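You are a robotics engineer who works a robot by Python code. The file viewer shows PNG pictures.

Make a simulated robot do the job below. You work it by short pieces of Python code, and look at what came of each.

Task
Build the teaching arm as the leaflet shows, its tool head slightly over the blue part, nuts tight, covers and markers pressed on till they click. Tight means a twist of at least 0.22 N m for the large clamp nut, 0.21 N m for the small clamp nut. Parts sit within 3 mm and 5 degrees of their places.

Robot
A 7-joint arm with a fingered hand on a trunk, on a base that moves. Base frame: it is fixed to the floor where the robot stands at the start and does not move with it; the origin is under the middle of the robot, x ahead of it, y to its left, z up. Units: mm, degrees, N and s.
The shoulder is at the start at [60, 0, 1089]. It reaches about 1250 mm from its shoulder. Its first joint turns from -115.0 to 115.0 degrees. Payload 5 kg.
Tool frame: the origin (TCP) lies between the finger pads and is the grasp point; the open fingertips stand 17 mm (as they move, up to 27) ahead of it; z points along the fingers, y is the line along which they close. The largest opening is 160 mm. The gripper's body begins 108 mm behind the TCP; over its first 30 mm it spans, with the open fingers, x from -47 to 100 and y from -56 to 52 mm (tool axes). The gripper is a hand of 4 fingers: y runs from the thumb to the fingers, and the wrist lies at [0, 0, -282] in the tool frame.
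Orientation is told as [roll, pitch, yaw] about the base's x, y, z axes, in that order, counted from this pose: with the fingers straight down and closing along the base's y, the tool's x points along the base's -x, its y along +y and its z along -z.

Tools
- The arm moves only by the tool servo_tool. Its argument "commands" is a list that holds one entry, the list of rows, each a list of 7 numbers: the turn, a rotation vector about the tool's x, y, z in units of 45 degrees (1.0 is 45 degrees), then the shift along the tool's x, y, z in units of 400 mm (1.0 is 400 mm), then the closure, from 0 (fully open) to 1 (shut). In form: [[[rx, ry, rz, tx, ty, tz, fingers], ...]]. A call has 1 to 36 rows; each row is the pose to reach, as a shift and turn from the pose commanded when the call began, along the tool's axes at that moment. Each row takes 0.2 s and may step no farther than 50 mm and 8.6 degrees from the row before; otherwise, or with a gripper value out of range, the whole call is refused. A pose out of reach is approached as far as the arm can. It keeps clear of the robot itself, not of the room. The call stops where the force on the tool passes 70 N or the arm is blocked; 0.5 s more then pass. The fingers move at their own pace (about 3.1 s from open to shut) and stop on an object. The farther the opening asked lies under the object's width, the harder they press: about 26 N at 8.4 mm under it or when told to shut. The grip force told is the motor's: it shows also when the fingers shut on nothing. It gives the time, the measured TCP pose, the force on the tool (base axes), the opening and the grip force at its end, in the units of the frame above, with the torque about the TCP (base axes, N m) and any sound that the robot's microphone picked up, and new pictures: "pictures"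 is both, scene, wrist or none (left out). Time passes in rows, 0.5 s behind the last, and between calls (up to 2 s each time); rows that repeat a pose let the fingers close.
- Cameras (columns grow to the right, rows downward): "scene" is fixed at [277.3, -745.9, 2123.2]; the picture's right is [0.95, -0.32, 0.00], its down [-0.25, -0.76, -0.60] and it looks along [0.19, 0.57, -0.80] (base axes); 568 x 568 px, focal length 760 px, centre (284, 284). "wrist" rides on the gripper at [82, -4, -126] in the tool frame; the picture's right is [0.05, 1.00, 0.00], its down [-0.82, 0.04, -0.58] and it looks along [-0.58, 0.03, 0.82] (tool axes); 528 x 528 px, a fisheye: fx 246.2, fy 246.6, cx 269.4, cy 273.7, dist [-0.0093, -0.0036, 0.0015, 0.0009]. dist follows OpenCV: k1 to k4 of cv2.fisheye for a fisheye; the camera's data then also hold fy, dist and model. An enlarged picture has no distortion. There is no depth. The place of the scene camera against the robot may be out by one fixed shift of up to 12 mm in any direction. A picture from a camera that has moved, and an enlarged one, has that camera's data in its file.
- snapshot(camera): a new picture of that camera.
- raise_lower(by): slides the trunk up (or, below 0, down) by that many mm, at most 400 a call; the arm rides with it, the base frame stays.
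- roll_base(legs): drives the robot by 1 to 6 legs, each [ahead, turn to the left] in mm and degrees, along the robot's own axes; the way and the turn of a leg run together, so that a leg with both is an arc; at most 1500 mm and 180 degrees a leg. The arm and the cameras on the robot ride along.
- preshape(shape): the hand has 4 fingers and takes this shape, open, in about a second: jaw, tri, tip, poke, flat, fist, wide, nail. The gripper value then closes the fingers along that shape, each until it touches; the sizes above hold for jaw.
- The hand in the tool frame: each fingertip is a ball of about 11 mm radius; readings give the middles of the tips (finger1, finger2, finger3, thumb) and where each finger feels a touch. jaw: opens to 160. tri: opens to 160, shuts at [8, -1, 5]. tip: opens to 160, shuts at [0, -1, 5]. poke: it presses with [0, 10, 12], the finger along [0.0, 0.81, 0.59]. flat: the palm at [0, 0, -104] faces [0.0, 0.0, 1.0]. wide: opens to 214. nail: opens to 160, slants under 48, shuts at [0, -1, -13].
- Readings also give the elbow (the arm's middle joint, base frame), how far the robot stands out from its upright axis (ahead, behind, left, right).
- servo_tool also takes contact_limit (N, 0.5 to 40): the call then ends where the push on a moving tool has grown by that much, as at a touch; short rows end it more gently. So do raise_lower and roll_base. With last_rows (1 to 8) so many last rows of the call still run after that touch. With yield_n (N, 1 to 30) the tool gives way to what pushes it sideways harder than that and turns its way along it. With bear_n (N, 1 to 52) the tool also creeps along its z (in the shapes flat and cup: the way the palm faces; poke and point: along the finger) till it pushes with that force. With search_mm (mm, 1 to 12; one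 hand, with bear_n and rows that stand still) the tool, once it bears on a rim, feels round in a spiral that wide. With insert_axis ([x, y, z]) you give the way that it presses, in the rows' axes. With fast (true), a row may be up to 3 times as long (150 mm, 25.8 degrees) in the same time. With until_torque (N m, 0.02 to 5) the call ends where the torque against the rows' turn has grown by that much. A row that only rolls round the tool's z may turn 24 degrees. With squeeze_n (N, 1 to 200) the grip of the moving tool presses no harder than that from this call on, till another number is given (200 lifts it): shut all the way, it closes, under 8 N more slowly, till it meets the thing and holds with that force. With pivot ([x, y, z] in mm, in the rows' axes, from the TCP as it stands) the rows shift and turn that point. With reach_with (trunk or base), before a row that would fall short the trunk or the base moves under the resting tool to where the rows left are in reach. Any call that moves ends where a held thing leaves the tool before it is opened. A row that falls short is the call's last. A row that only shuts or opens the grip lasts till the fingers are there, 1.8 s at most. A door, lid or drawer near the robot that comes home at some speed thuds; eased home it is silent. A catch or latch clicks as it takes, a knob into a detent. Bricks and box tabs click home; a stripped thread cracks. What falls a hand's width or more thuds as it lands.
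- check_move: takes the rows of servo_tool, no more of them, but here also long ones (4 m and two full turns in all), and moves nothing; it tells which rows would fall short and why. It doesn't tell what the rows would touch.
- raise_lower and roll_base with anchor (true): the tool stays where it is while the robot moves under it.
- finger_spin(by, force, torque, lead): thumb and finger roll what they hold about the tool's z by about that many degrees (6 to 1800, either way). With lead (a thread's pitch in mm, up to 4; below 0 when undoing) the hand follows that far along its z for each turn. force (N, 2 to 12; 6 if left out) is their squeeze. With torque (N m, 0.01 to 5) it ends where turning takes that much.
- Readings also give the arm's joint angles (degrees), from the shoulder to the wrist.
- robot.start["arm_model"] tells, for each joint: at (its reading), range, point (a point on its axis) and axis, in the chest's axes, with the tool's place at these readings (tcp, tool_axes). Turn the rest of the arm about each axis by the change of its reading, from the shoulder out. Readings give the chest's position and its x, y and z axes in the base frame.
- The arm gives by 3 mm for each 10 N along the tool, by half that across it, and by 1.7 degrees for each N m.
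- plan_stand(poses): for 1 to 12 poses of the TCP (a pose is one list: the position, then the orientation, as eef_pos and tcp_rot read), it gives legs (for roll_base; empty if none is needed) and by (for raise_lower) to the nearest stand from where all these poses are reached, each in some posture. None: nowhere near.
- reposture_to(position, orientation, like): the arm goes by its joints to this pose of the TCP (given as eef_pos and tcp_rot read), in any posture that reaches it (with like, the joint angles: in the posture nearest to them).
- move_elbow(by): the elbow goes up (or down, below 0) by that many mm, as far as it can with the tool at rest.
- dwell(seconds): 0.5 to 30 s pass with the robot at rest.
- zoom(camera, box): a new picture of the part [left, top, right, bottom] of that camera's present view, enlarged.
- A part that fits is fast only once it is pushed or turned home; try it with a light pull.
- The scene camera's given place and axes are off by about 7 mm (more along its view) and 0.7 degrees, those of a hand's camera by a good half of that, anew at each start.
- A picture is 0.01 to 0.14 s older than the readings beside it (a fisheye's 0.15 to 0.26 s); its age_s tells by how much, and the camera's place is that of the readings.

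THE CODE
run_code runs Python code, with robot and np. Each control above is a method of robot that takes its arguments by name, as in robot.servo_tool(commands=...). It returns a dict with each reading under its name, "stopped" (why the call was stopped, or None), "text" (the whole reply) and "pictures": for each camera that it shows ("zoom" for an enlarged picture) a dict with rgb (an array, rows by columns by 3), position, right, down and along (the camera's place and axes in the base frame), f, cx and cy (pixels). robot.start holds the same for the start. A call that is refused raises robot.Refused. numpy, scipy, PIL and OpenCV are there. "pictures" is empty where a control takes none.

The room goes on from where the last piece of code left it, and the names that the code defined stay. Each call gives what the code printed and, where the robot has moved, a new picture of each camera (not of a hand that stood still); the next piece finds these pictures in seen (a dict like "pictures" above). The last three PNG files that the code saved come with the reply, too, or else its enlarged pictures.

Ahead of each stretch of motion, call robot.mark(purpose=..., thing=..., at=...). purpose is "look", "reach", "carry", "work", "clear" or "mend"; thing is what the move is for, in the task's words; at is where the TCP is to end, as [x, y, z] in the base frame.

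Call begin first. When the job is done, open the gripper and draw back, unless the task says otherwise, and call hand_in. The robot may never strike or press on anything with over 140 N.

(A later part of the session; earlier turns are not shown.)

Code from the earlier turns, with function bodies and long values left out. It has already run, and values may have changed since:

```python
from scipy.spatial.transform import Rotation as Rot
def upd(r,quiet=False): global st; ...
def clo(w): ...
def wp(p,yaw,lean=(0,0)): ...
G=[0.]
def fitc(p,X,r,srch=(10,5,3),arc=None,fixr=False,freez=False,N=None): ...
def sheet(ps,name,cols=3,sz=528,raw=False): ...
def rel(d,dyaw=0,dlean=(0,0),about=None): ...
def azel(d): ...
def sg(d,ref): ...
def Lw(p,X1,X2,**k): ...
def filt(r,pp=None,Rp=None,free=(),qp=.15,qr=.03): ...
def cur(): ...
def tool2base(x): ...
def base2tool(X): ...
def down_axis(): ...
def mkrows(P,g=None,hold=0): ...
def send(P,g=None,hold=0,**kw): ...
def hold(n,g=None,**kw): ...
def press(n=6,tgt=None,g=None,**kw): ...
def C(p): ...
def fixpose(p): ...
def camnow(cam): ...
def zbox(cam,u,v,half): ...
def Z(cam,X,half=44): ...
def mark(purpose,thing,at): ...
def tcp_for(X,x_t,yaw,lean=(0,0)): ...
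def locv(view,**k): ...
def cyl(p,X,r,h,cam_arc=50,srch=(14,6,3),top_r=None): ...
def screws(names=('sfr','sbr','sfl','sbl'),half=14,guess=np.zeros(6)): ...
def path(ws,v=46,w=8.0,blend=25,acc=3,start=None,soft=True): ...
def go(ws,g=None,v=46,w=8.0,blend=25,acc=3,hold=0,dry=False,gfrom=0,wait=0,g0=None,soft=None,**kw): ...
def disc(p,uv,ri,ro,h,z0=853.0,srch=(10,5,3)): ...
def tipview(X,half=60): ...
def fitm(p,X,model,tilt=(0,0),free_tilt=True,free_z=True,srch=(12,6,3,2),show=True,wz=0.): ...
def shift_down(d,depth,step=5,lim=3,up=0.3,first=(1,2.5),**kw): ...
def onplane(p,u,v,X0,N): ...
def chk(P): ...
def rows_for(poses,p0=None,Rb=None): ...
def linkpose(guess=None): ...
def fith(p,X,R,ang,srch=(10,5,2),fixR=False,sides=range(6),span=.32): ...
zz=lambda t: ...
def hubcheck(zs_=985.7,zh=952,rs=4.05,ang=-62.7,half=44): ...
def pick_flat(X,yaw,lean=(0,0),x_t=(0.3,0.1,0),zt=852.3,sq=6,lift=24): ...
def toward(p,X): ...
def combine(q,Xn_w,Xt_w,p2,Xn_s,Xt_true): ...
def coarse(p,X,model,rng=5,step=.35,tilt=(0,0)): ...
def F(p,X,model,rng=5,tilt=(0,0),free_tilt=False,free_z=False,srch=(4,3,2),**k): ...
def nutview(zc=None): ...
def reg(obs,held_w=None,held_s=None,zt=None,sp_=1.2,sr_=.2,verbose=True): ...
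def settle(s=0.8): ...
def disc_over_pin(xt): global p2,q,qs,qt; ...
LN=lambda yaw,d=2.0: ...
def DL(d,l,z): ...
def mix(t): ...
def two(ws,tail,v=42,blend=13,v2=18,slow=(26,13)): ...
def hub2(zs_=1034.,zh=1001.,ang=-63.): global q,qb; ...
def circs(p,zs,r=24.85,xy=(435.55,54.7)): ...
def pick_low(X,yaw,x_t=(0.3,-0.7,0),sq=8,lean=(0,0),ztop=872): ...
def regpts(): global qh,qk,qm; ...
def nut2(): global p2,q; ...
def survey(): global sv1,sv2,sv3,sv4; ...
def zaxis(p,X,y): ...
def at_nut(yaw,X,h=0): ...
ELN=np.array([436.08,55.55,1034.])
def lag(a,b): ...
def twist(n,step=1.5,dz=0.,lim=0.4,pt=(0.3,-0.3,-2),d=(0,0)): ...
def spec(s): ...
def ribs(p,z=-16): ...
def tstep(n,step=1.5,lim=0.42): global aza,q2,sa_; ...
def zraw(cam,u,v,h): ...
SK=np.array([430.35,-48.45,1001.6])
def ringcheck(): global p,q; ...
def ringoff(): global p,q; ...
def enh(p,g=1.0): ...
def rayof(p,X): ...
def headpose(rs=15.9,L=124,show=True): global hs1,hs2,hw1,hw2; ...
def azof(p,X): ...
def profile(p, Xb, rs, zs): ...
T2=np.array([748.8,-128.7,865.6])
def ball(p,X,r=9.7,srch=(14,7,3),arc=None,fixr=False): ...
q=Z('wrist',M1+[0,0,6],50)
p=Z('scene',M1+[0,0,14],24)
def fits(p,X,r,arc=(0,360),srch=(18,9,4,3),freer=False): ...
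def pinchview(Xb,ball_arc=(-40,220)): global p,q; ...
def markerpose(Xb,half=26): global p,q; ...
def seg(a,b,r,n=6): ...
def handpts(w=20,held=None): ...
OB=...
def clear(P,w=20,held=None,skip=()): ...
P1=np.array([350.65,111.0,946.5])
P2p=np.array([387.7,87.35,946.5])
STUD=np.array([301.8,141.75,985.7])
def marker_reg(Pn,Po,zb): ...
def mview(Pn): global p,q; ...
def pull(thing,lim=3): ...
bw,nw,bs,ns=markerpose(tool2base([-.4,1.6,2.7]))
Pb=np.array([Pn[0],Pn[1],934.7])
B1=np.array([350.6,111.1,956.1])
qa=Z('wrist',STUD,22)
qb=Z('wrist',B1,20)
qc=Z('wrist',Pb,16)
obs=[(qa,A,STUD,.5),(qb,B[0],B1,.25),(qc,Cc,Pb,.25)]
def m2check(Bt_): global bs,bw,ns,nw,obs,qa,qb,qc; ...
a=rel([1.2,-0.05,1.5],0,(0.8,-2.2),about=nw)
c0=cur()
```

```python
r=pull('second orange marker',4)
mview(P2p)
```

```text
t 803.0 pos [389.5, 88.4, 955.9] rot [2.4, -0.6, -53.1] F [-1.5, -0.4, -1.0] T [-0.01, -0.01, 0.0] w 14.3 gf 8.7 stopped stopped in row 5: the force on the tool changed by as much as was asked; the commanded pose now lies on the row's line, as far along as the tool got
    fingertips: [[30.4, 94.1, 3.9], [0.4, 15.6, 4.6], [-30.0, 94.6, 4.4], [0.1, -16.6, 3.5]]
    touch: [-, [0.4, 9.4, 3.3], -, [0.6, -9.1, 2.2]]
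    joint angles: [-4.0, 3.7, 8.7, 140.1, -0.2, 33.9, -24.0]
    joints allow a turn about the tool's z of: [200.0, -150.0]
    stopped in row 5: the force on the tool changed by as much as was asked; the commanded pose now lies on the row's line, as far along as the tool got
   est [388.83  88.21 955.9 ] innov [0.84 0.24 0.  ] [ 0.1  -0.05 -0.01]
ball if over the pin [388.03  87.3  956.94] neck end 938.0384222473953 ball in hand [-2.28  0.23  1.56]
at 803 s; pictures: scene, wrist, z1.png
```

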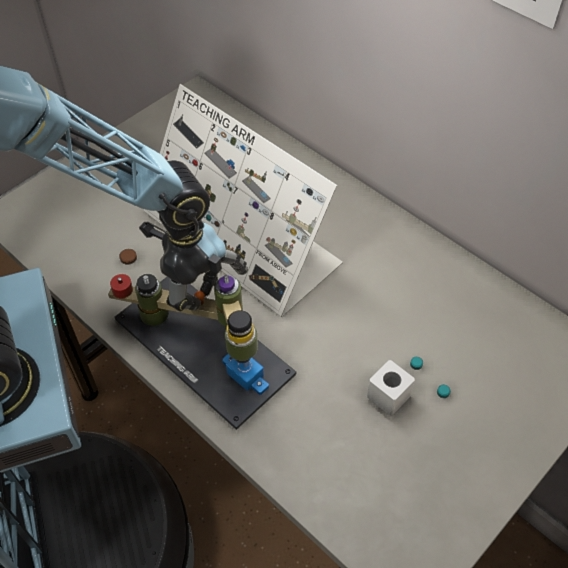

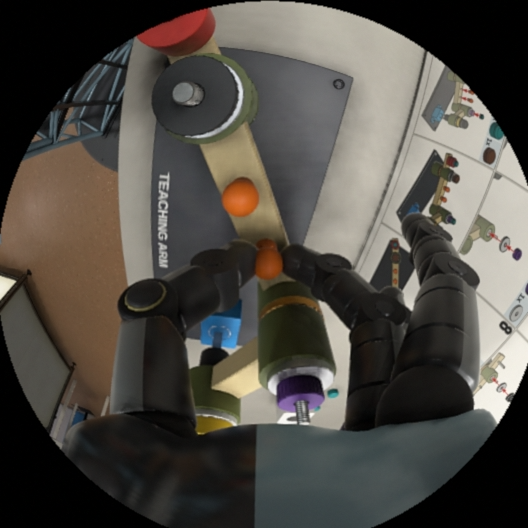

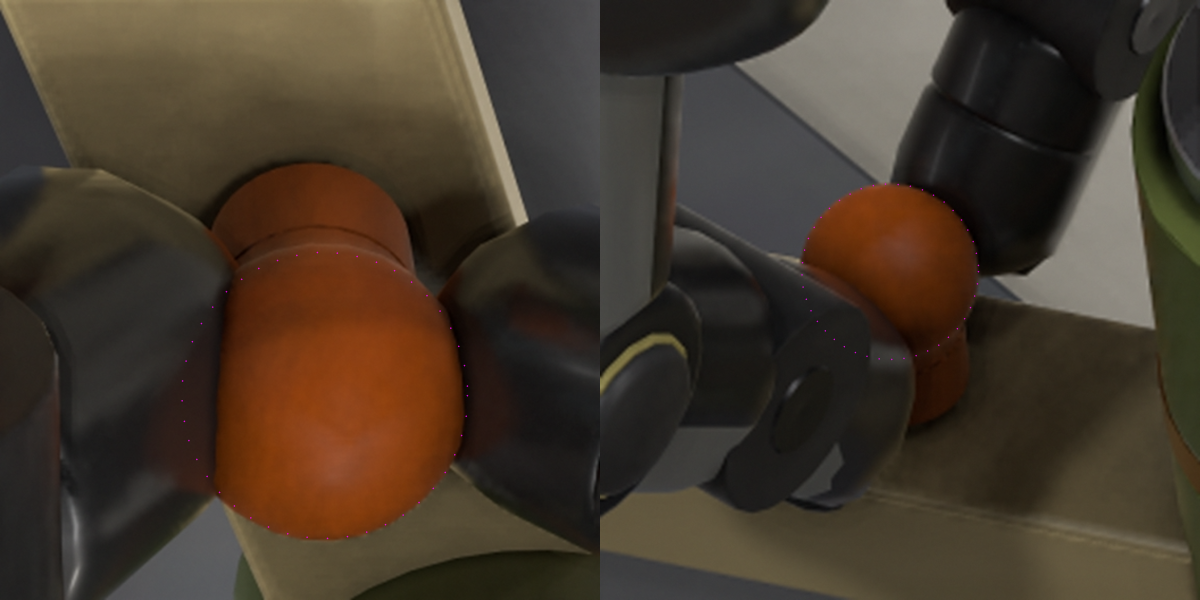

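```python
c0=cur()
top=wp([396,66,1092],-62)
mark('clear','second orange marker',top)
ws=[c0+[-2,0,50,0,0,0],c0+[-4,-2,104,0,0,0],top]
P=go(ws,dry=True,blend=12);clear(P,32)
r=hold(1,clo(30))
r=go(ws,g=clo(32),blend=12,v=42)
OB['m2']=(387.6,87.4,10,934,966)
e=tcp_for([T2[0]+1.5,T2[1],882],(0.3,0,0),-120)
mark('reach','teal cover',[e[0],e[1],850])
r=robot.preshape(shape='nail');upd(r);G[0]=0
ws=[wp([570,-40,1086],-96),wp([715,-105,985],-116),e+[0,2,34,0,0,0],e]
P=go(ws,dry=True,blend=18);clear(np.vstack([P,e-[0,0,32,0,0,0]]),40)
r=go(ws,g=clo(31),blend=18)
settle(.6)
TEAL=[(9.7,0,(0,360)),(11.93,-2.8,(110,250)),(11.95,-13.3,(-60,60))]
q=Z('wrist',T2,30);Xc=F(q,T2+[1.5,0,1.5],TEAL,rng=5,free_z=True)[0]
s1=Z('scene',(P1+P2p)/2+[0,0,4],18)
for Pn in (P1,P2p):
    b=fits(s1,[Pn[0],Pn[1],956],9.75,(-220,40))[0];print(b,F(s1,[Pn[0],Pn[1],937.2],[(7.4,0,(-80,80))],rng=3)[0])
s2=Z('scene',[436,56,1025],16);ES=F(s2,[436.9,56.6,1034],[(3.2,0,(0,360))],rng=4)[0]
sheet([q,s1,s2],'z1.png',3)
```

```text
9 every row is in reach
clearance (mm,row): {'head': (62, np.float64(0.0)), 'elbow': (16, np.float64(1.2)), 'estud': (12, np.float64(0.0)), 'main': (52, np.float64(0.9)), 'cw': (103, np.float64(0.0)), 'stand': (299, np.float64(0.0)), 'm1': (18, np.float64(0.0)), 'leaflet': (49, np.float64(0.0))}
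t 804.7 pos [387.9, 89.2, 957.5] rot [2.4, -0.6, -53.1] F [0.7, -1.0, 0.4] T [0.0, 0.01, 0.0] w 30.2 gf 0.0 stopped None
    mean force: [-0.45, 0.06, -0.07]
    fingertips: [[30.4, 123.4, -13.4], [0.1, 26.3, 7.4], [-30.2, 118.4, -8.6], [0.2, -26.7, 4.4]]
    joint angles: [-3.9, 3.6, 8.6, 140.2, -0.2, 34.0, -24.2]
    joints allow a turn about the tool's z of: [200.0, -150.0]
t 806.8 pos [394.9, 65.7, 1092.0] rot [-0.1, -0.2, -61.9] F [0.7, -1.2, 0.2] T [-0.01, 0.01, -0.03] w 31.5 gf 0.1 stopped None
    fingertips: [[30.4, 124.1, -15.1], [0.3, 27.0, 7.1], [-29.4, 123.7, -14.3], [0.1, -28.8, 3.7]]
    joint angles: [-1.8, -6.6, 7.2, 129.7, 0.6, 56.8, -19.2]
    joints allow a turn about the tool's z of: [190.0, -150.0]
   est [ 395.73   65.93 1092.  ] innov [-1.1 -0.3  0. ] [-0.22 -0.01  0.1 ]
t 807.7 pos [394.8, 65.7, 1091.8] rot [-0.1, -0.2, -61.9] F [0.4, 0.3, 0.8] T [-0.01, -0.01, 0.01] w 159.2 gf 0.0 stopped None
    fingertips: [[30.4, 124.1, -15.1], [-0.2, 88.7, 6.2], [-29.4, 123.7, -14.3], [0.3, -88.0, 5.8]]
    joint angles: [-1.8, -6.6, 7.2, 129.8, 0.6, 56.8, -19.2]
16 every row is in reach
clearance (mm,row): {'head': (32, np.float64(3.4)), 'elbow': (64, np.float64(2.6)), 'estud': (31, np.float64(1.2)), 'main': (114, np.float64(0.0)), 'cw': (170, np.float64(0.0)), 'stand': (22, np.float64(17.0)), 'm1': (118, np.float64(0.0)), 'm2': (110, np.float64(0.0)), 'leaflet': (85, np.float64(3.4))}
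t 811.4 pos [749.5, -130.3, 884.2] rot [0.0, -0.2, -120.2] F [-1.2, -0.2, -0.8] T [0.03, 0.03, -0.01] w 31.9 gf 0.0 stopped None
    fingertips: [[30.3, 125.6, -15.7], [0.0, 26.3, -11.8], [-29.4, 123.7, -14.3], [-0.5, -29.4, -13.1]]
    joint angles: [6.7, 43.0, -5.0, 86.5, 4.1, 50.6, 17.4]
    joints allow a turn about the tool's z of: [190.0, -230.0]
   est [ 749.79 -129.69  883.32] innov [-0.65 -1.34  2.2 ] [-0.17  0.1  -0.2 ]
   est [ 749.61 -129.88  883.74] innov [-0.49 -0.51  1.08] [-0.12  0.07 -0.14]
  fit [ 750.9  -129.58  864.49] tilt [0. 0.] q 0.9 tool [ 0.94  0.97 19.25]
  fit [350.6  111.25 937.2 ] tilt [0. 0.] q 1.0 tool [   8.42 -466.14  -53.48]
[350.7 111.2 956.2] [350.6 111.3 937.2]
  fit [387.75  87.68 937.2 ] tilt [0. 0.] q 1.0 tool [   6.65 -422.18  -53.47]
[387.7  87.6 956.2] [387.7  87.7 937.2]
  fit [ 436.64   57.13 1034.  ] tilt [0. 0.] q 0.75 tool [   4.57 -364.56 -150.27]
at 812 s; pictures: scene, wrist, z1.png
```

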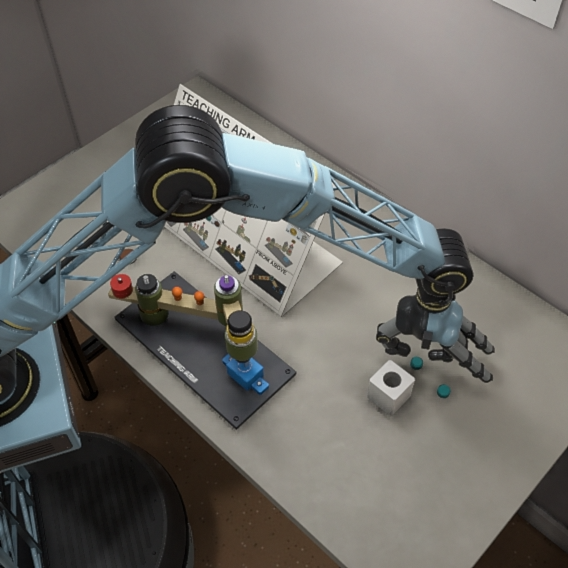

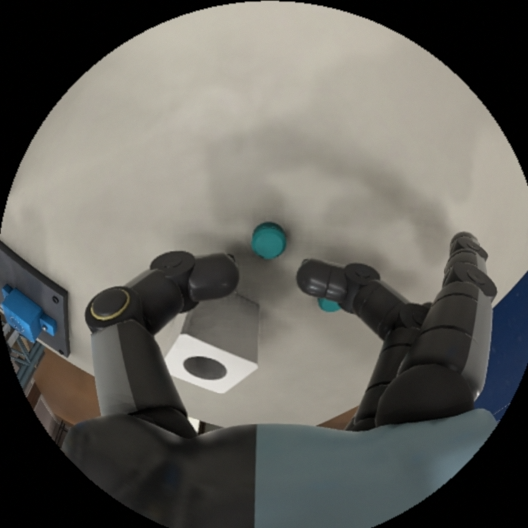

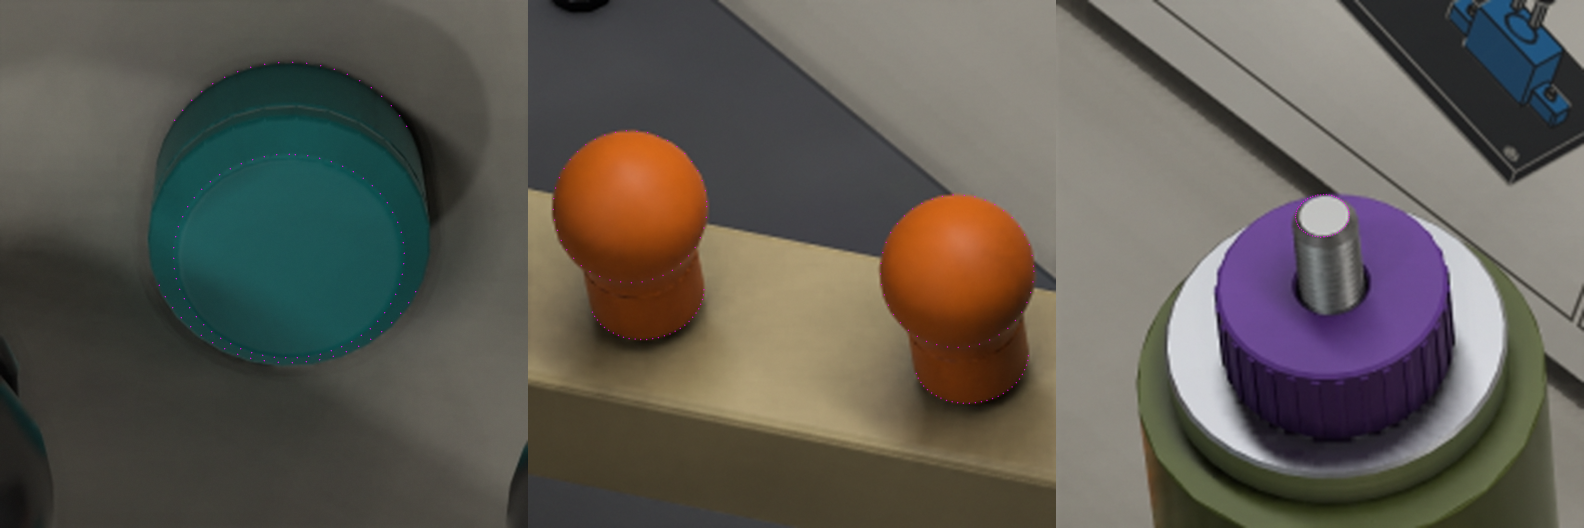

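```python
r=pick_low(Xc+[0.1,0.2,0],-120,x_t=(0.3,0.3,0),sq=8)
q1=Z('wrist',tool2base([0,0,-12]),34);Xc=F(q1,tool2base([0.3,0.5,-16.5]),[(9.7,0,(-50,50,130,230)),(11.95,-13.3,(-40,40)),(11.93,-2.8,(140,220))],rng=4,free_z=True)[0]
c=cur();mark('carry','teal cover',[436,57,1040])
r=send([c+[0,0,z,0,0,0] for z in (2,5,9,15,22,30)],1)
def coverpose(Xt,R=11.95,rt=9.7,hs=12,hw=34):
    """centre of top face and of lower rim, in both cameras"""
    global q,p
    X=tool2base(Xt);q=Z('wrist',X-[0,0,5],hw);p=Z('scene',X-[0,0,6],hs)
    tw,tl,_=F(q,X,[(rt,0,(-55,55,125,235)),(R,-13.3,(-40,40)),(R,-2.8,(-40,40,140,220))],rng=4,free_z=True,free_tilt=True)
    bw=tw-Rot.from_rotvec([*tl,0],degrees=True).apply([0,0,13.3])
    return tw,bw,tl
tw,bw,tl=coverpose(base2tool(Xc+[0,0,30]))
sheet([q1,q,p],'z1.png',3)
```

```text
t 814.8 pos [750.3, -127.2, 848.5] rot [0.0, -0.2, -120.2] F [-1.1, 0.6, 0.8] T [0.01, -0.01, 0.0] w 31.9 gf 0.1 stopped stopped in row 10: the force on the tool changed by as much as was asked; the commanded pose now lies on the row's line, as far along as the tool got
    fingertips: [[30.3, 125.6, -15.7], [0.0, 26.3, -11.8], [-29.4, 123.7, -14.3], [0.4, -27.4, -14.3]]
    touch: [-, -, -, [-1.3, -28.1, -1.1]]
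    joint angles: [6.7, 45.5, -4.8, 86.8, 4.4, 47.8, 17.3]
    joints allow a turn about the tool's z of: [190.0, -230.0]
    stopped in row 10: the force on the tool changed by as much as was asked; the commanded pose now lies on the row's line, as far along as the tool got
   est [ 750.51 -128.83  848.5 ] innov [-0.3   2.29 -0.  ] [-0.17  0.1  -0.2 ]
t 816.0 pos [750.4, -127.1, 848.2] rot [0.0, -0.2, -120.2] F [1.5, -1.5, 1.2] T [0.0, 0.04, -0.02] w 22.7 gf 8.0 stopped None
    mean force: [-0.38, 0.26, 2.0]
    fingertips: [[30.9, 123.8, -14.3], [-0.2, 20.4, -11.7], [-29.4, 123.7, -14.3], [0.4, -24.1, -14.0]]
    touch: [-, [-1.0, 14.1, -10.3], -, [-0.5, -16.9, -8.0]]
    joint angles: [6.7, 45.6, -4.8, 86.8, 4.4, 47.8, 17.3]
    joints allow a turn about the tool's z of: [190.0, -230.0]
   est [ 750.48 -128.4   848.2 ] innov [-0.11  1.73 -0.3 ] [-0.13  0.08 -0.16]
  fit [ 750.66 -129.37  864.56] tilt [0. 0.] q 0.94 tool [ -0.41   0.4  -16.96]
t 817.7 pos [751.1, -128.6, 877.3] rot [0.0, -0.2, -120.2] F [0.4, -0.1, -0.8] T [0.01, 0.03, -0.01] w 19.1 gf 7.9 stopped None
    fingertips: [[29.8, 95.9, 5.8], [0.0, 18.9, -11.7], [-30.7, 94.9, 4.1], [-0.1, -23.2, -13.7]]
    touch: [-, [0.7, 9.9, -12.3], -, [-0.2, -13.8, -12.2]]
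    joint angles: [6.6, 43.5, -5.0, 86.5, 4.2, 50.0, 17.4]
    joints allow a turn about the tool's z of: [190.0, -230.0]
   est [ 750.64 -128.78  877.45] innov [ 0.59  0.23 -0.3 ] [-0.13  0.08 -0.16]
  fit [ 750.06 -129.86  893.45] tilt [0.98 0.26] q 0.93 tool [ -1.24   0.04 -16.01]
at 818 s; pictures: scene, wrist, z1.png
```

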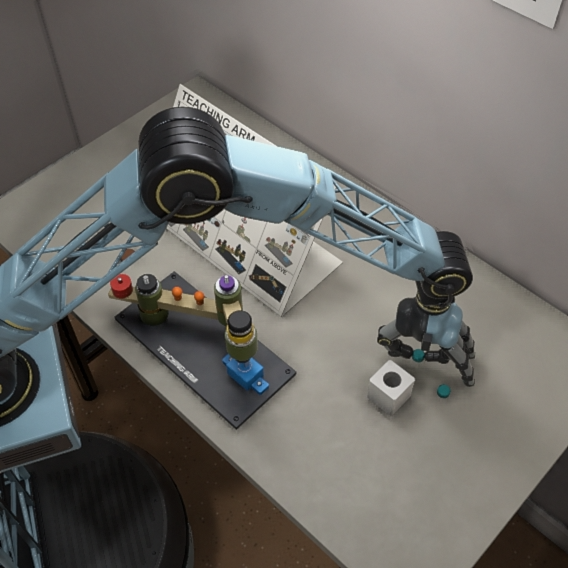

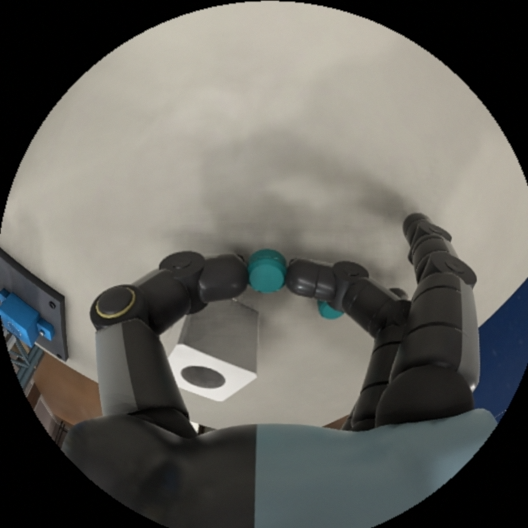

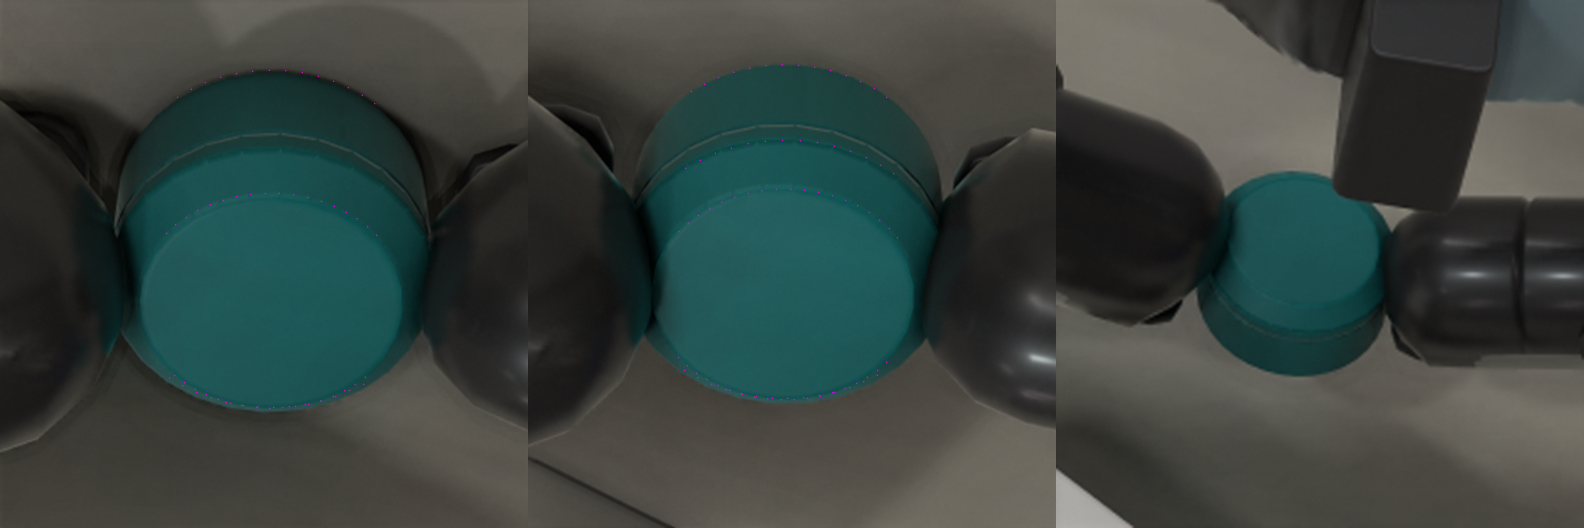

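```python
Bt=base2tool(bw);print(Bt)
ES=np.array([436.64,57.13,1034.])
e=tcp_for(ES+[0.9,0.3,6+0.5],Bt,-108)
ws=[wp([730,-112,935],-119),wp([580,-20,1062],-112),e+[20,-10,30,0,0,0],e+[0,0,12,0,0,0],e]
P=go(ws,dry=True,v=38,acc=5,blend=14);clear(P,44,(0,0,-9,12),skip=('estud',))
mark('carry','teal cover',e)
r=go(ws,g=1,v=38,acc=5,blend=14)
settle(.9)
tw,bw,tl=coverpose([-1.2,0,-16])
p2=Z('scene',ES,18);q2=Z('wrist',ES-[0,0,14],40)
sheet([q,p,q2,p2],'z1.png',2,sz=600)
```

```text
[-1.1 -0.1 -2.7]
18 every row is in reach
clearance (mm,row): {'head': (51, np.float64(12.0)), 'elbow': (12, np.float64(18.0)), 'main': (91, np.float64(18.0)), 'cw': (151, np.float64(18.0)), 'stand': (22, np.float64(0.0)), 'm1': (76, np.float64(18.0)), 'm2': (55, np.float64(18.0)), 'leaflet': (88, np.float64(18.0))}
t 821.6 pos [437.1, 56.8, 1037.8] rot [-0.3, -0.1, -108.1] F [-0.3, -0.4, -0.5] T [-0.02, 0.02, 0.0] w 19.0 gf 7.7 stopped None
    fingertips: [[29.8, 95.9, 5.8], [0.0, 18.9, -11.7], [-29.8, 93.3, 4.5], [-0.1, -23.2, -13.7]]
    touch: [-, [-0.3, 10.7, -11.7], -, [0.6, -12.8, -11.9]]
    joint angles: [-6.2, 1.8, 1.1, 128.9, -0.1, 49.6, 25.7]
    joints allow a turn about the tool's z of: [140.0, -190.0]
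   est [ 437.55   57.62 1037.8 ] innov [-0.89 -1.6   0.01] [-0.    0.32 -0.1 ]
   est [ 437.4    57.33 1037.87] innov [-0.45 -0.82  0.2 ] [-0.    0.22 -0.07]
  fit [ 437.22   57.29 1055.36] tilt [-0.77 -1.16] q 0.9 tool [ -0.11  -0.2  -17.48]
at 823 s; pictures: scene, wrist, z1.png
```

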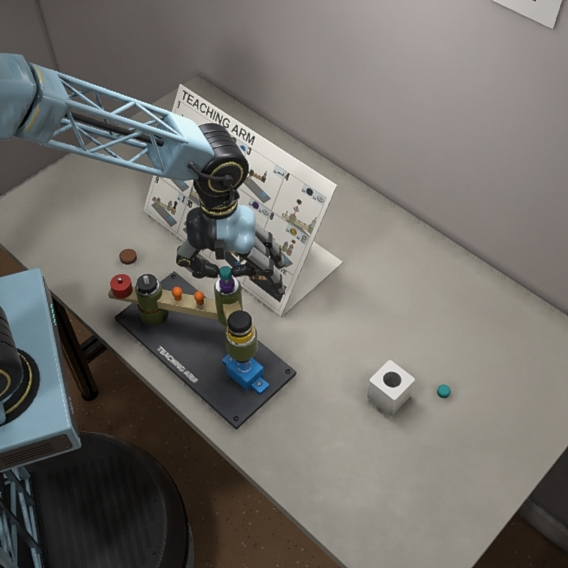

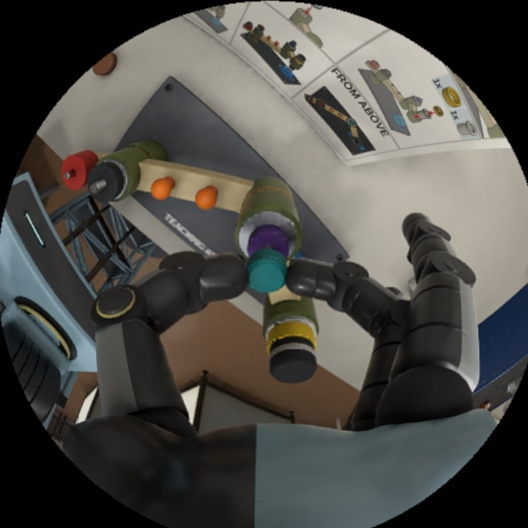

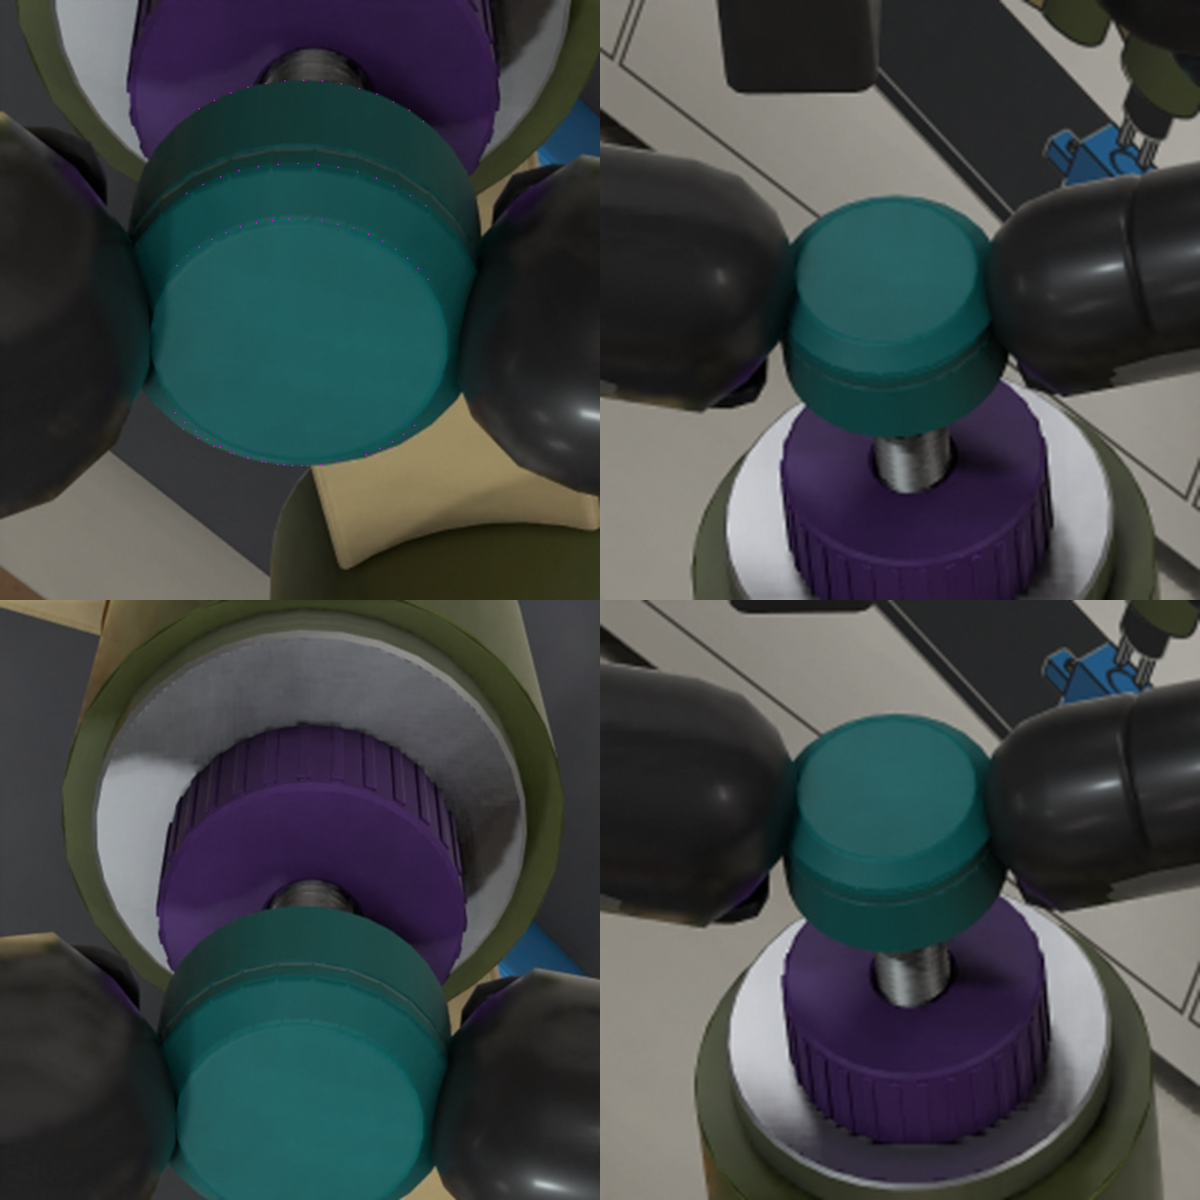

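```python
s2['_ov']=[]
NT=np.array([ES[0],ES[1],1019.9])
n0=fitc(s2,NT,14.3,srch=(8,4,2));print('nut before',n0)
st0=F(s2,NT,[(3.9,0,(-80,80))],rng=1.5)[0]
h0=fitc(s2,NT,4.8,srch=(5,3,2),arc=(170,350));print('hole',h0)
st_top=fitc(s2,ES,3.1,srch=(5,3,2));print('stud top',st_top)
p2=Z('scene',ES-[0,0,2],14);q2=Z('wrist',ES-[0,0,8],34)
rn=n0[1]
Ns=F(p2,NT,[(rn,0,(-110,110))],rng=2)[0]
Nw=F(q2,NT+[1,0,1],[(rn,0,(-105,105))],rng=3,free_z=True)[0]
Bs=F(p2,bw-[1,0,1],[(11.95,0,(-80,80))],rng=3)[0]
Tss=F(p2,Bs+[0,0,13.3],[(9.7,0,(-70,70,110,250))],rng=1.5)[0]
Bw=F(q2,bw,[(11.95,0,(-70,70))],rng=2)[0]
Tww=F(q2,Bw+[0,0,13.3],[(9.7,0,(-65,65))],rng=1)[0]
sheet([s2,p2,q2],'z1.png',3,sz=600)
x=reg([(q2,Nw,Ns,.15)],(q2,Bw),(p2,Bs),zt=2,sp_=2)
x2=reg([(q2,Nw,Ns,.15)],(q2,Tww),(p2,Tss),zt=2,sp_=2)
```

```text
nut before (array([ 436.8,   57.1, 1019.9]), np.float64(13.989087579629677), np.float64(0.9333333333333333))
  fit [ 437.13   56.51 1019.9 ] tilt [0. 0.] q 1.0 tool [-0.85  0.05 17.97]
hole (array([ 436.9,   57.3, 1019.9]), np.float64(4.606760168864301), np.float64(1.0))
stud top (array([ 436.8,   57.1, 1034. ]), np.float64(3.0066955642481465), np.float64(1.0))
  fit [ 436.84   57.07 1019.9 ] tilt [0. 0.] q 0.84 tool [-0.41 -0.4  17.97]
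  fit [ 437.92   56.83 1023.65] tilt [0. 0.] q 0.93 tool [-0.3   0.69 14.22]
  fit [ 436.16   56.39 1041.06] tilt [0. 0.] q 1.0 tool [-1.29 -0.89 -3.19]
  fit [ 436.08   56.64 1054.36] tilt [0. 0.] q 0.83 tool [ -1.08  -1.08 -16.49]
  fit [ 437.43   57.18 1042.06] tilt [0. 0.] q 1.0 tool [-0.14  0.07 -4.19]
  fit [ 437.01   56.97 1055.36] tilt [0. 0.] q 1.0 tool [ -0.48  -0.3  -17.49]
  pose corr [-0.75  1.36 -1.71  0.01 -0.    0.  ] held [ 436.46   57.8  1039.2 ] +- [0.14 0.18 0.25] chi2 1.7
  res [0.1 0.  0.1]
  pose corr [-0.66  1.42 -1.57  0.02  0.05 -0.  ] held [ 436.21   57.77 1052.94] +- [0.15 0.21 0.29] chi2 1.9
  res [0.4 0.2 0.5]
at 823 s; pictures: z1.png
```

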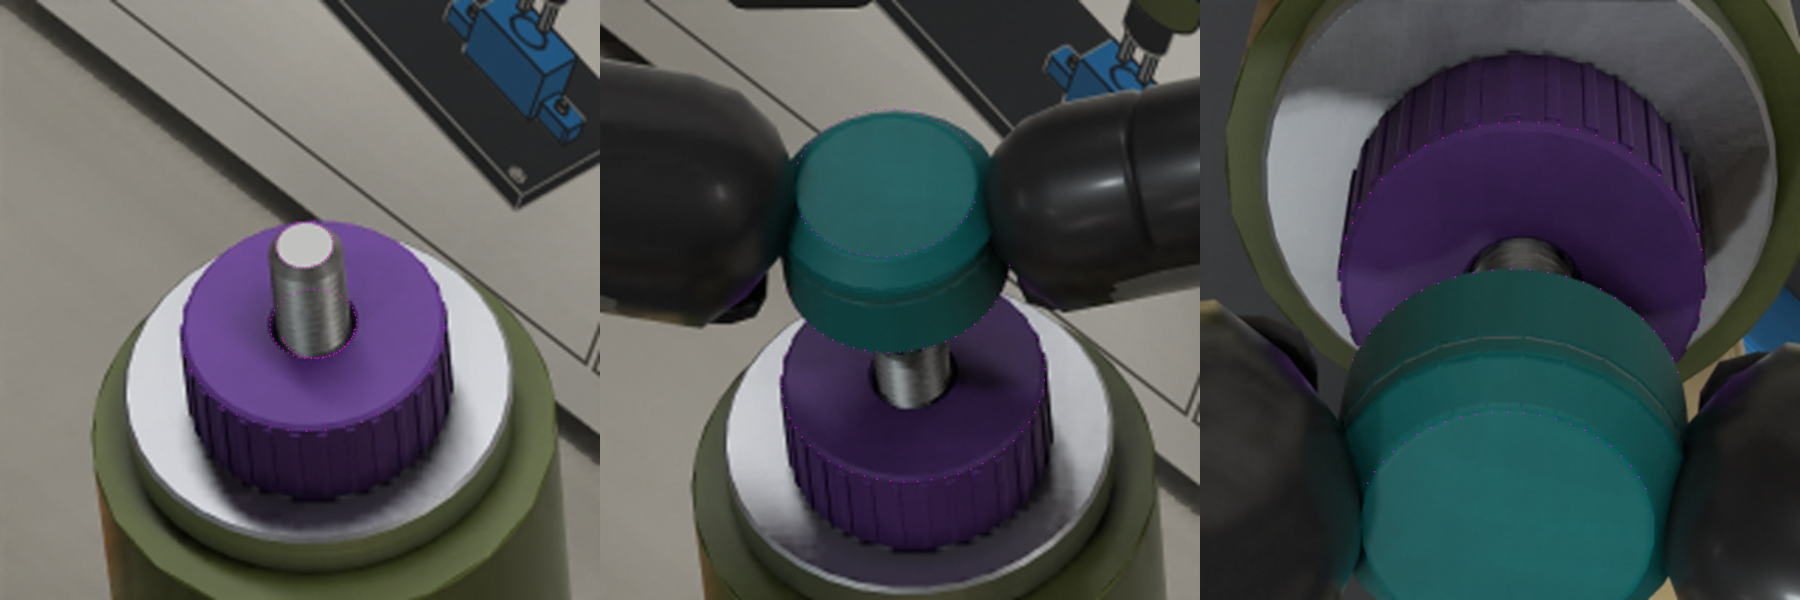

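```python
c0=cur()
mark('work','teal cover',c0-[0,0,15,0,0,0])
r=shift_down([0.4,-0.72],19,step=2,lim=3.5,first=(1,2.5,4,5.5),up=0)
print('down',c0[2]-cur()[2])
def cview(Pn,R=11.95,rt=9.7,hs=14,hw=34,Xt=(-.3,0,-17)):
    global p,q
    X=tool2base(Xt);p=Z('scene',X-[0,0,10],hs);q=Z('wrist',X-[0,0,8],hw)
    Bs=F(p,X-[.8,0,14.5],[(R,0,(-80,80)),(rt,13.3,(-60,60))],rng=3)[0]
    o,d=rayof(p,Bs);t=((Pn-o)[:2]@d[:2])/(d[:2]@d[:2]);B=o+t*d
    tw=F(q,X,[(rt,0,(-55,55,125,235)),(R,-13.3,(-40,40)),(R,-2.8,(-40,40,140,220))],rng=3,free_z=True,free_tilt=True)[0]
    with np.printoptions(precision=2): print('lower rim if on the pin',B,'on by',Pn[2]-B[2])
    sheet([q,p],'z1.png',2,sz=600)
ES=np.array([436.82,57.08,1034.])
cview(ES)
```

```text
t 825.6 pos [438.4, 57.0, 1022.5] rot [-0.3, -0.1, -108.1] F [1.2, -0.8, 0.9] T [0.02, 0.02, 0.01] w 19.3 gf 8.2 stopped stopped in row 13: the force on the tool changed by as much as was asked; the commanded pose now lies on the row's line, as far along as the tool got
    fingertips: [[29.8, 95.9, 5.8], [0.3, 19.8, -12.2], [-29.8, 93.3, 4.5], [-0.2, -22.2, -14.6]]
    touch: [-, [-1.1, 11.7, -12.0], -, [0.0, -11.3, -12.8]]
    joint angles: [-6.2, 2.9, 1.1, 129.7, -0.1, 47.6, 25.7]
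    joints allow a turn about the tool's z of: [140.0, -200.0]
    heard: snap
    stopped in row 13: the force on the tool changed by as much as was asked; the commanded pose now lies on the row's line, as far along as the tool got
   est [ 437.96   56.72 1022.5 ] innov [0.6  0.39 0.  ] [-0.    0.17 -0.05]
down 15.372155471212295
  fit [ 437.05   57.68 1025.  ] tilt [0. 0.] q 0.82 tool [ 0.62 -1.17 -2.5 ]
  fit [ 438.51   55.89 1040.73] tilt [0.93 1.14] q 0.84 tool [ -0.64   0.72 -18.24]
lower rim if on the pin [ 436.92   57.06 1025.83] on by 8.173150313829865
at 826 s; pictures: scene, wrist, z1.png
```

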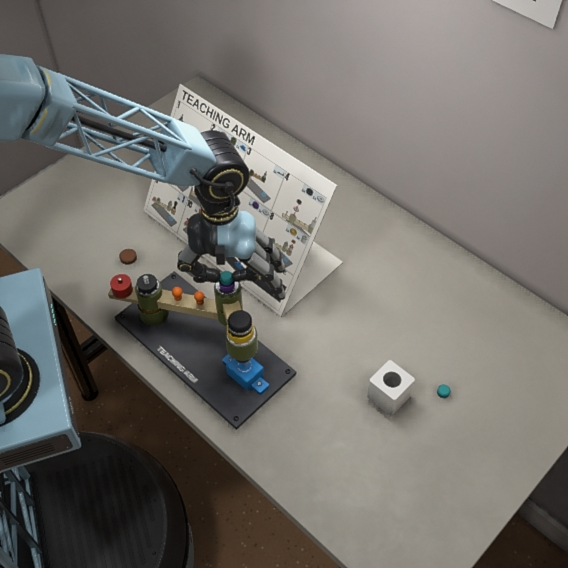

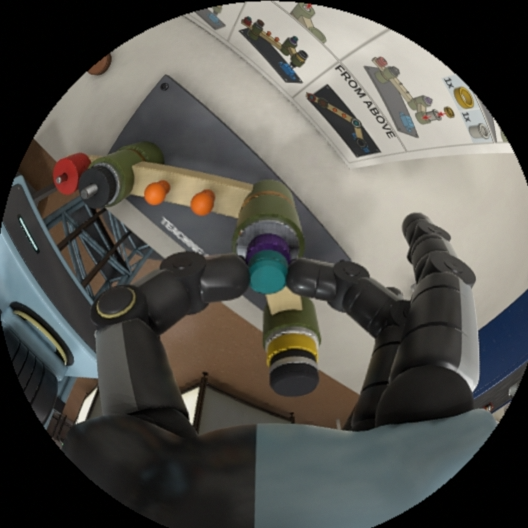

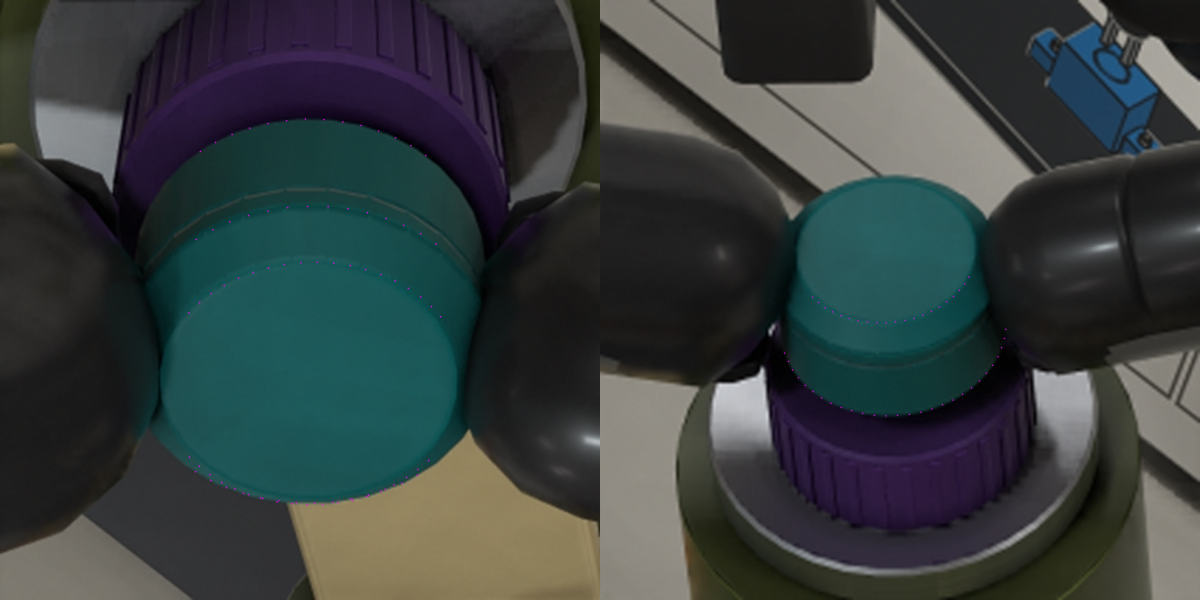

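```python
r=pull('teal cover',3.5)
cview(ES,Xt=(-.5,.5,-17.5))
pb=Z('scene',[431.5,-49.9,935],26);Ks=F(pb,SK,[(27.85,-41.5,(-75,75))],rng=2.5)[0]
```

```text
t 827.3 pos [438.8, 57.7, 1025.0] rot [-0.3, -0.1, -108.1] F [0.7, -1.6, -0.7] T [0.01, 0.07, 0.02] w 18.6 gf 8.5 stopped stopped in row 6: the force on the tool changed by as much as was asked; the commanded pose now lies on the row's line, as far along as the tool got
    fingertips: [[29.8, 95.9, 5.8], [0.0, 18.5, -11.8], [-29.8, 93.3, 4.5], [-0.5, -22.8, -13.7]]
    touch: [-, [-0.9, 11.6, -11.7], -, [-0.4, -13.6, -11.7]]
    joint angles: [-6.2, 2.9, 1.1, 129.6, 0.0, 47.8, 25.6]
    joints allow a turn about the tool's z of: [140.0, -200.0]
    stopped in row 6: the force on the tool changed by as much as was asked; the commanded pose now lies on the row's line, as far along as the tool got
   est [ 438.16   56.95 1025.  ] innov [ 0.84  0.98 -0.  ] [-0.    0.13 -0.04]
  fit [ 436.59   55.54 1028.  ] tilt [0. 0.] q 0.86 tool [-1.83 -1.07 -2.99]
  fit [ 438.11   56.35 1042.23] tilt [-0.15  0.03] q 0.79 tool [ -0.61   0.08 -17.23]
lower rim if on the pin [ 436.89   57.07 1025.97] on by 8.034626818191782
  fit [ 430.91  -48.11 1001.6 ] tilt [0. 0.] q 0.98 tool [-102.1    25.77   23.43]
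at 827 s; pictures: scene, wrist, z1.png
```

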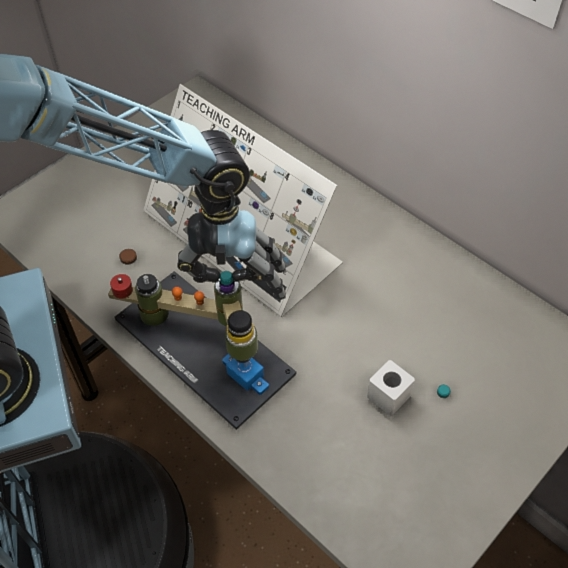

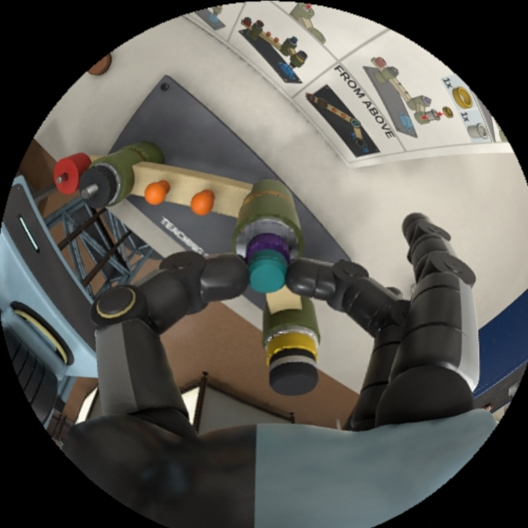

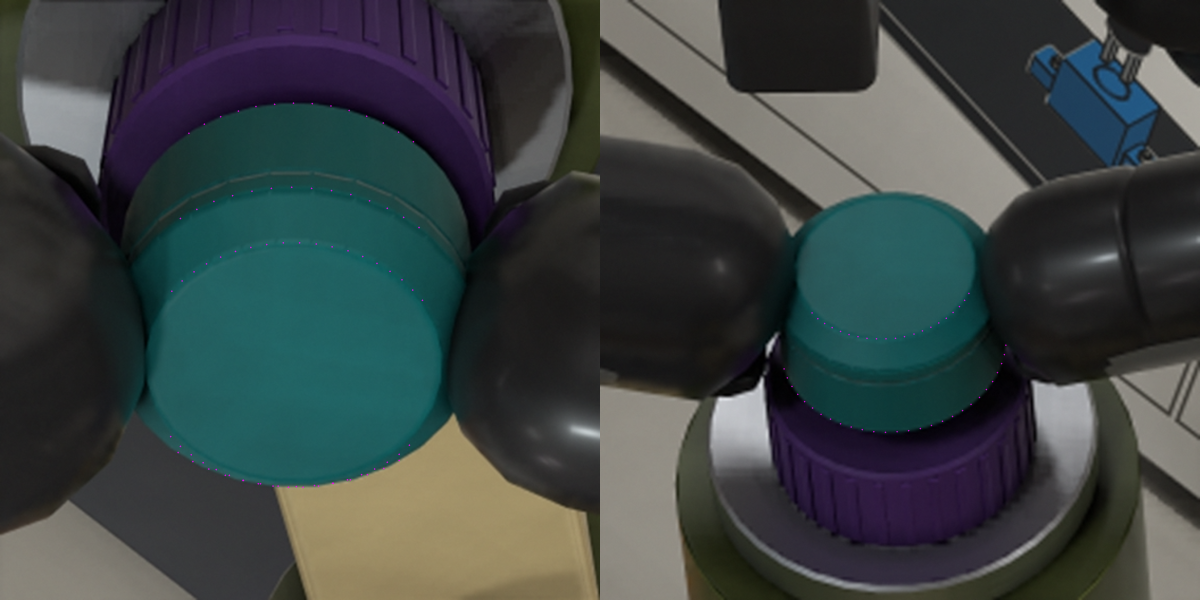

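```python
def armcheck(wr=True):
    global a1,a2,a3,a4
    a1=Z('scene',[431,-48,1020],24);a2=Z('scene',[431.5,-49.9,930],22)
    Ht=F(a1,[431,-48,1048],[(17.5,0,(-120,120))],rng=3)[0]
    Hb=F(a1,[431,-48,1021.9],[(21.2,0,(-60,60))],rng=2)[0]
    Rb=F(a1,[431,-48,1006.9],[(23.3,0,(-70,70))],rng=2)[0]
    Fb=F(a1,[431,-48,1001.6],[(24.85,0,(-75,75))],rng=2)[0]
    Kb=F(a2,[431,-48,960.1],[(27.85,0,(-80,80))],rng=2)[0]
    Sb=F(a2,[431,-48,927.8],[(15.9,0,(-45,45))],rng=3)[0]
    Bc=fitc(a2,[431.6,-49.8,898.2],12,srch=(8,4,2),arc=(170,350));print('circle',Bc)
    a3=Z('scene',(P1+P2p)/2+[0,0,4],18)
    for Pn in (P1,P2p): b=fits(a3,[Pn[0],Pn[1],956.2],9.75,(-220,40))[0];print(b,np.degrees(np.arctan2(*(b-STUD)[[1,0]])))
    sheet([a1,a2,a3],'z1.png',3,sz=600)
armcheck()
print('stud',np.degrees(np.arctan2(*(ES-STUD)[[1,0]])),np.linalg.norm((ES-STUD)[:2]),ELN)
```

```text
fit [ 430.85  -47.   1048.  ] tilt [0. 0.] q 1.0 tool [-101.12   25.2   -22.97]
  fit [ 430.92  -46.41 1021.9 ] tilt [0. 0.] q 1.0 tool [-100.51   25.18    3.13]
  fit [ 429.67  -47.52 1006.9 ] tilt [0. 0.] q 0.98 tool [-101.94   24.39   18.13]
  fit [ 430.85  -47.8  1001.6 ] tilt [0. 0.] q 1.0 tool [-101.83   25.61   23.43]
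  fit [430.87 -48.11 960.1 ] tilt [0. 0.] q 0.96 tool [-102.07   25.87   64.93]
  fit [430.92 -45.92 927.8 ] tilt [0. 0.] q 1.0 tool [-99.93  25.35  97.23]
circle (array([431.5, -49.9, 898.2]), np.float64(11.753623824888122), np.float64(1.0))
[350.7 111.2 956.4] -31.98941673159678
[387.8  87.6 956.4] -32.21301138136178
stud -32.09150725393296 159.37192130359725 [ 436.1   55.5 1034. ]
at 827 s; pictures: z1.png
```

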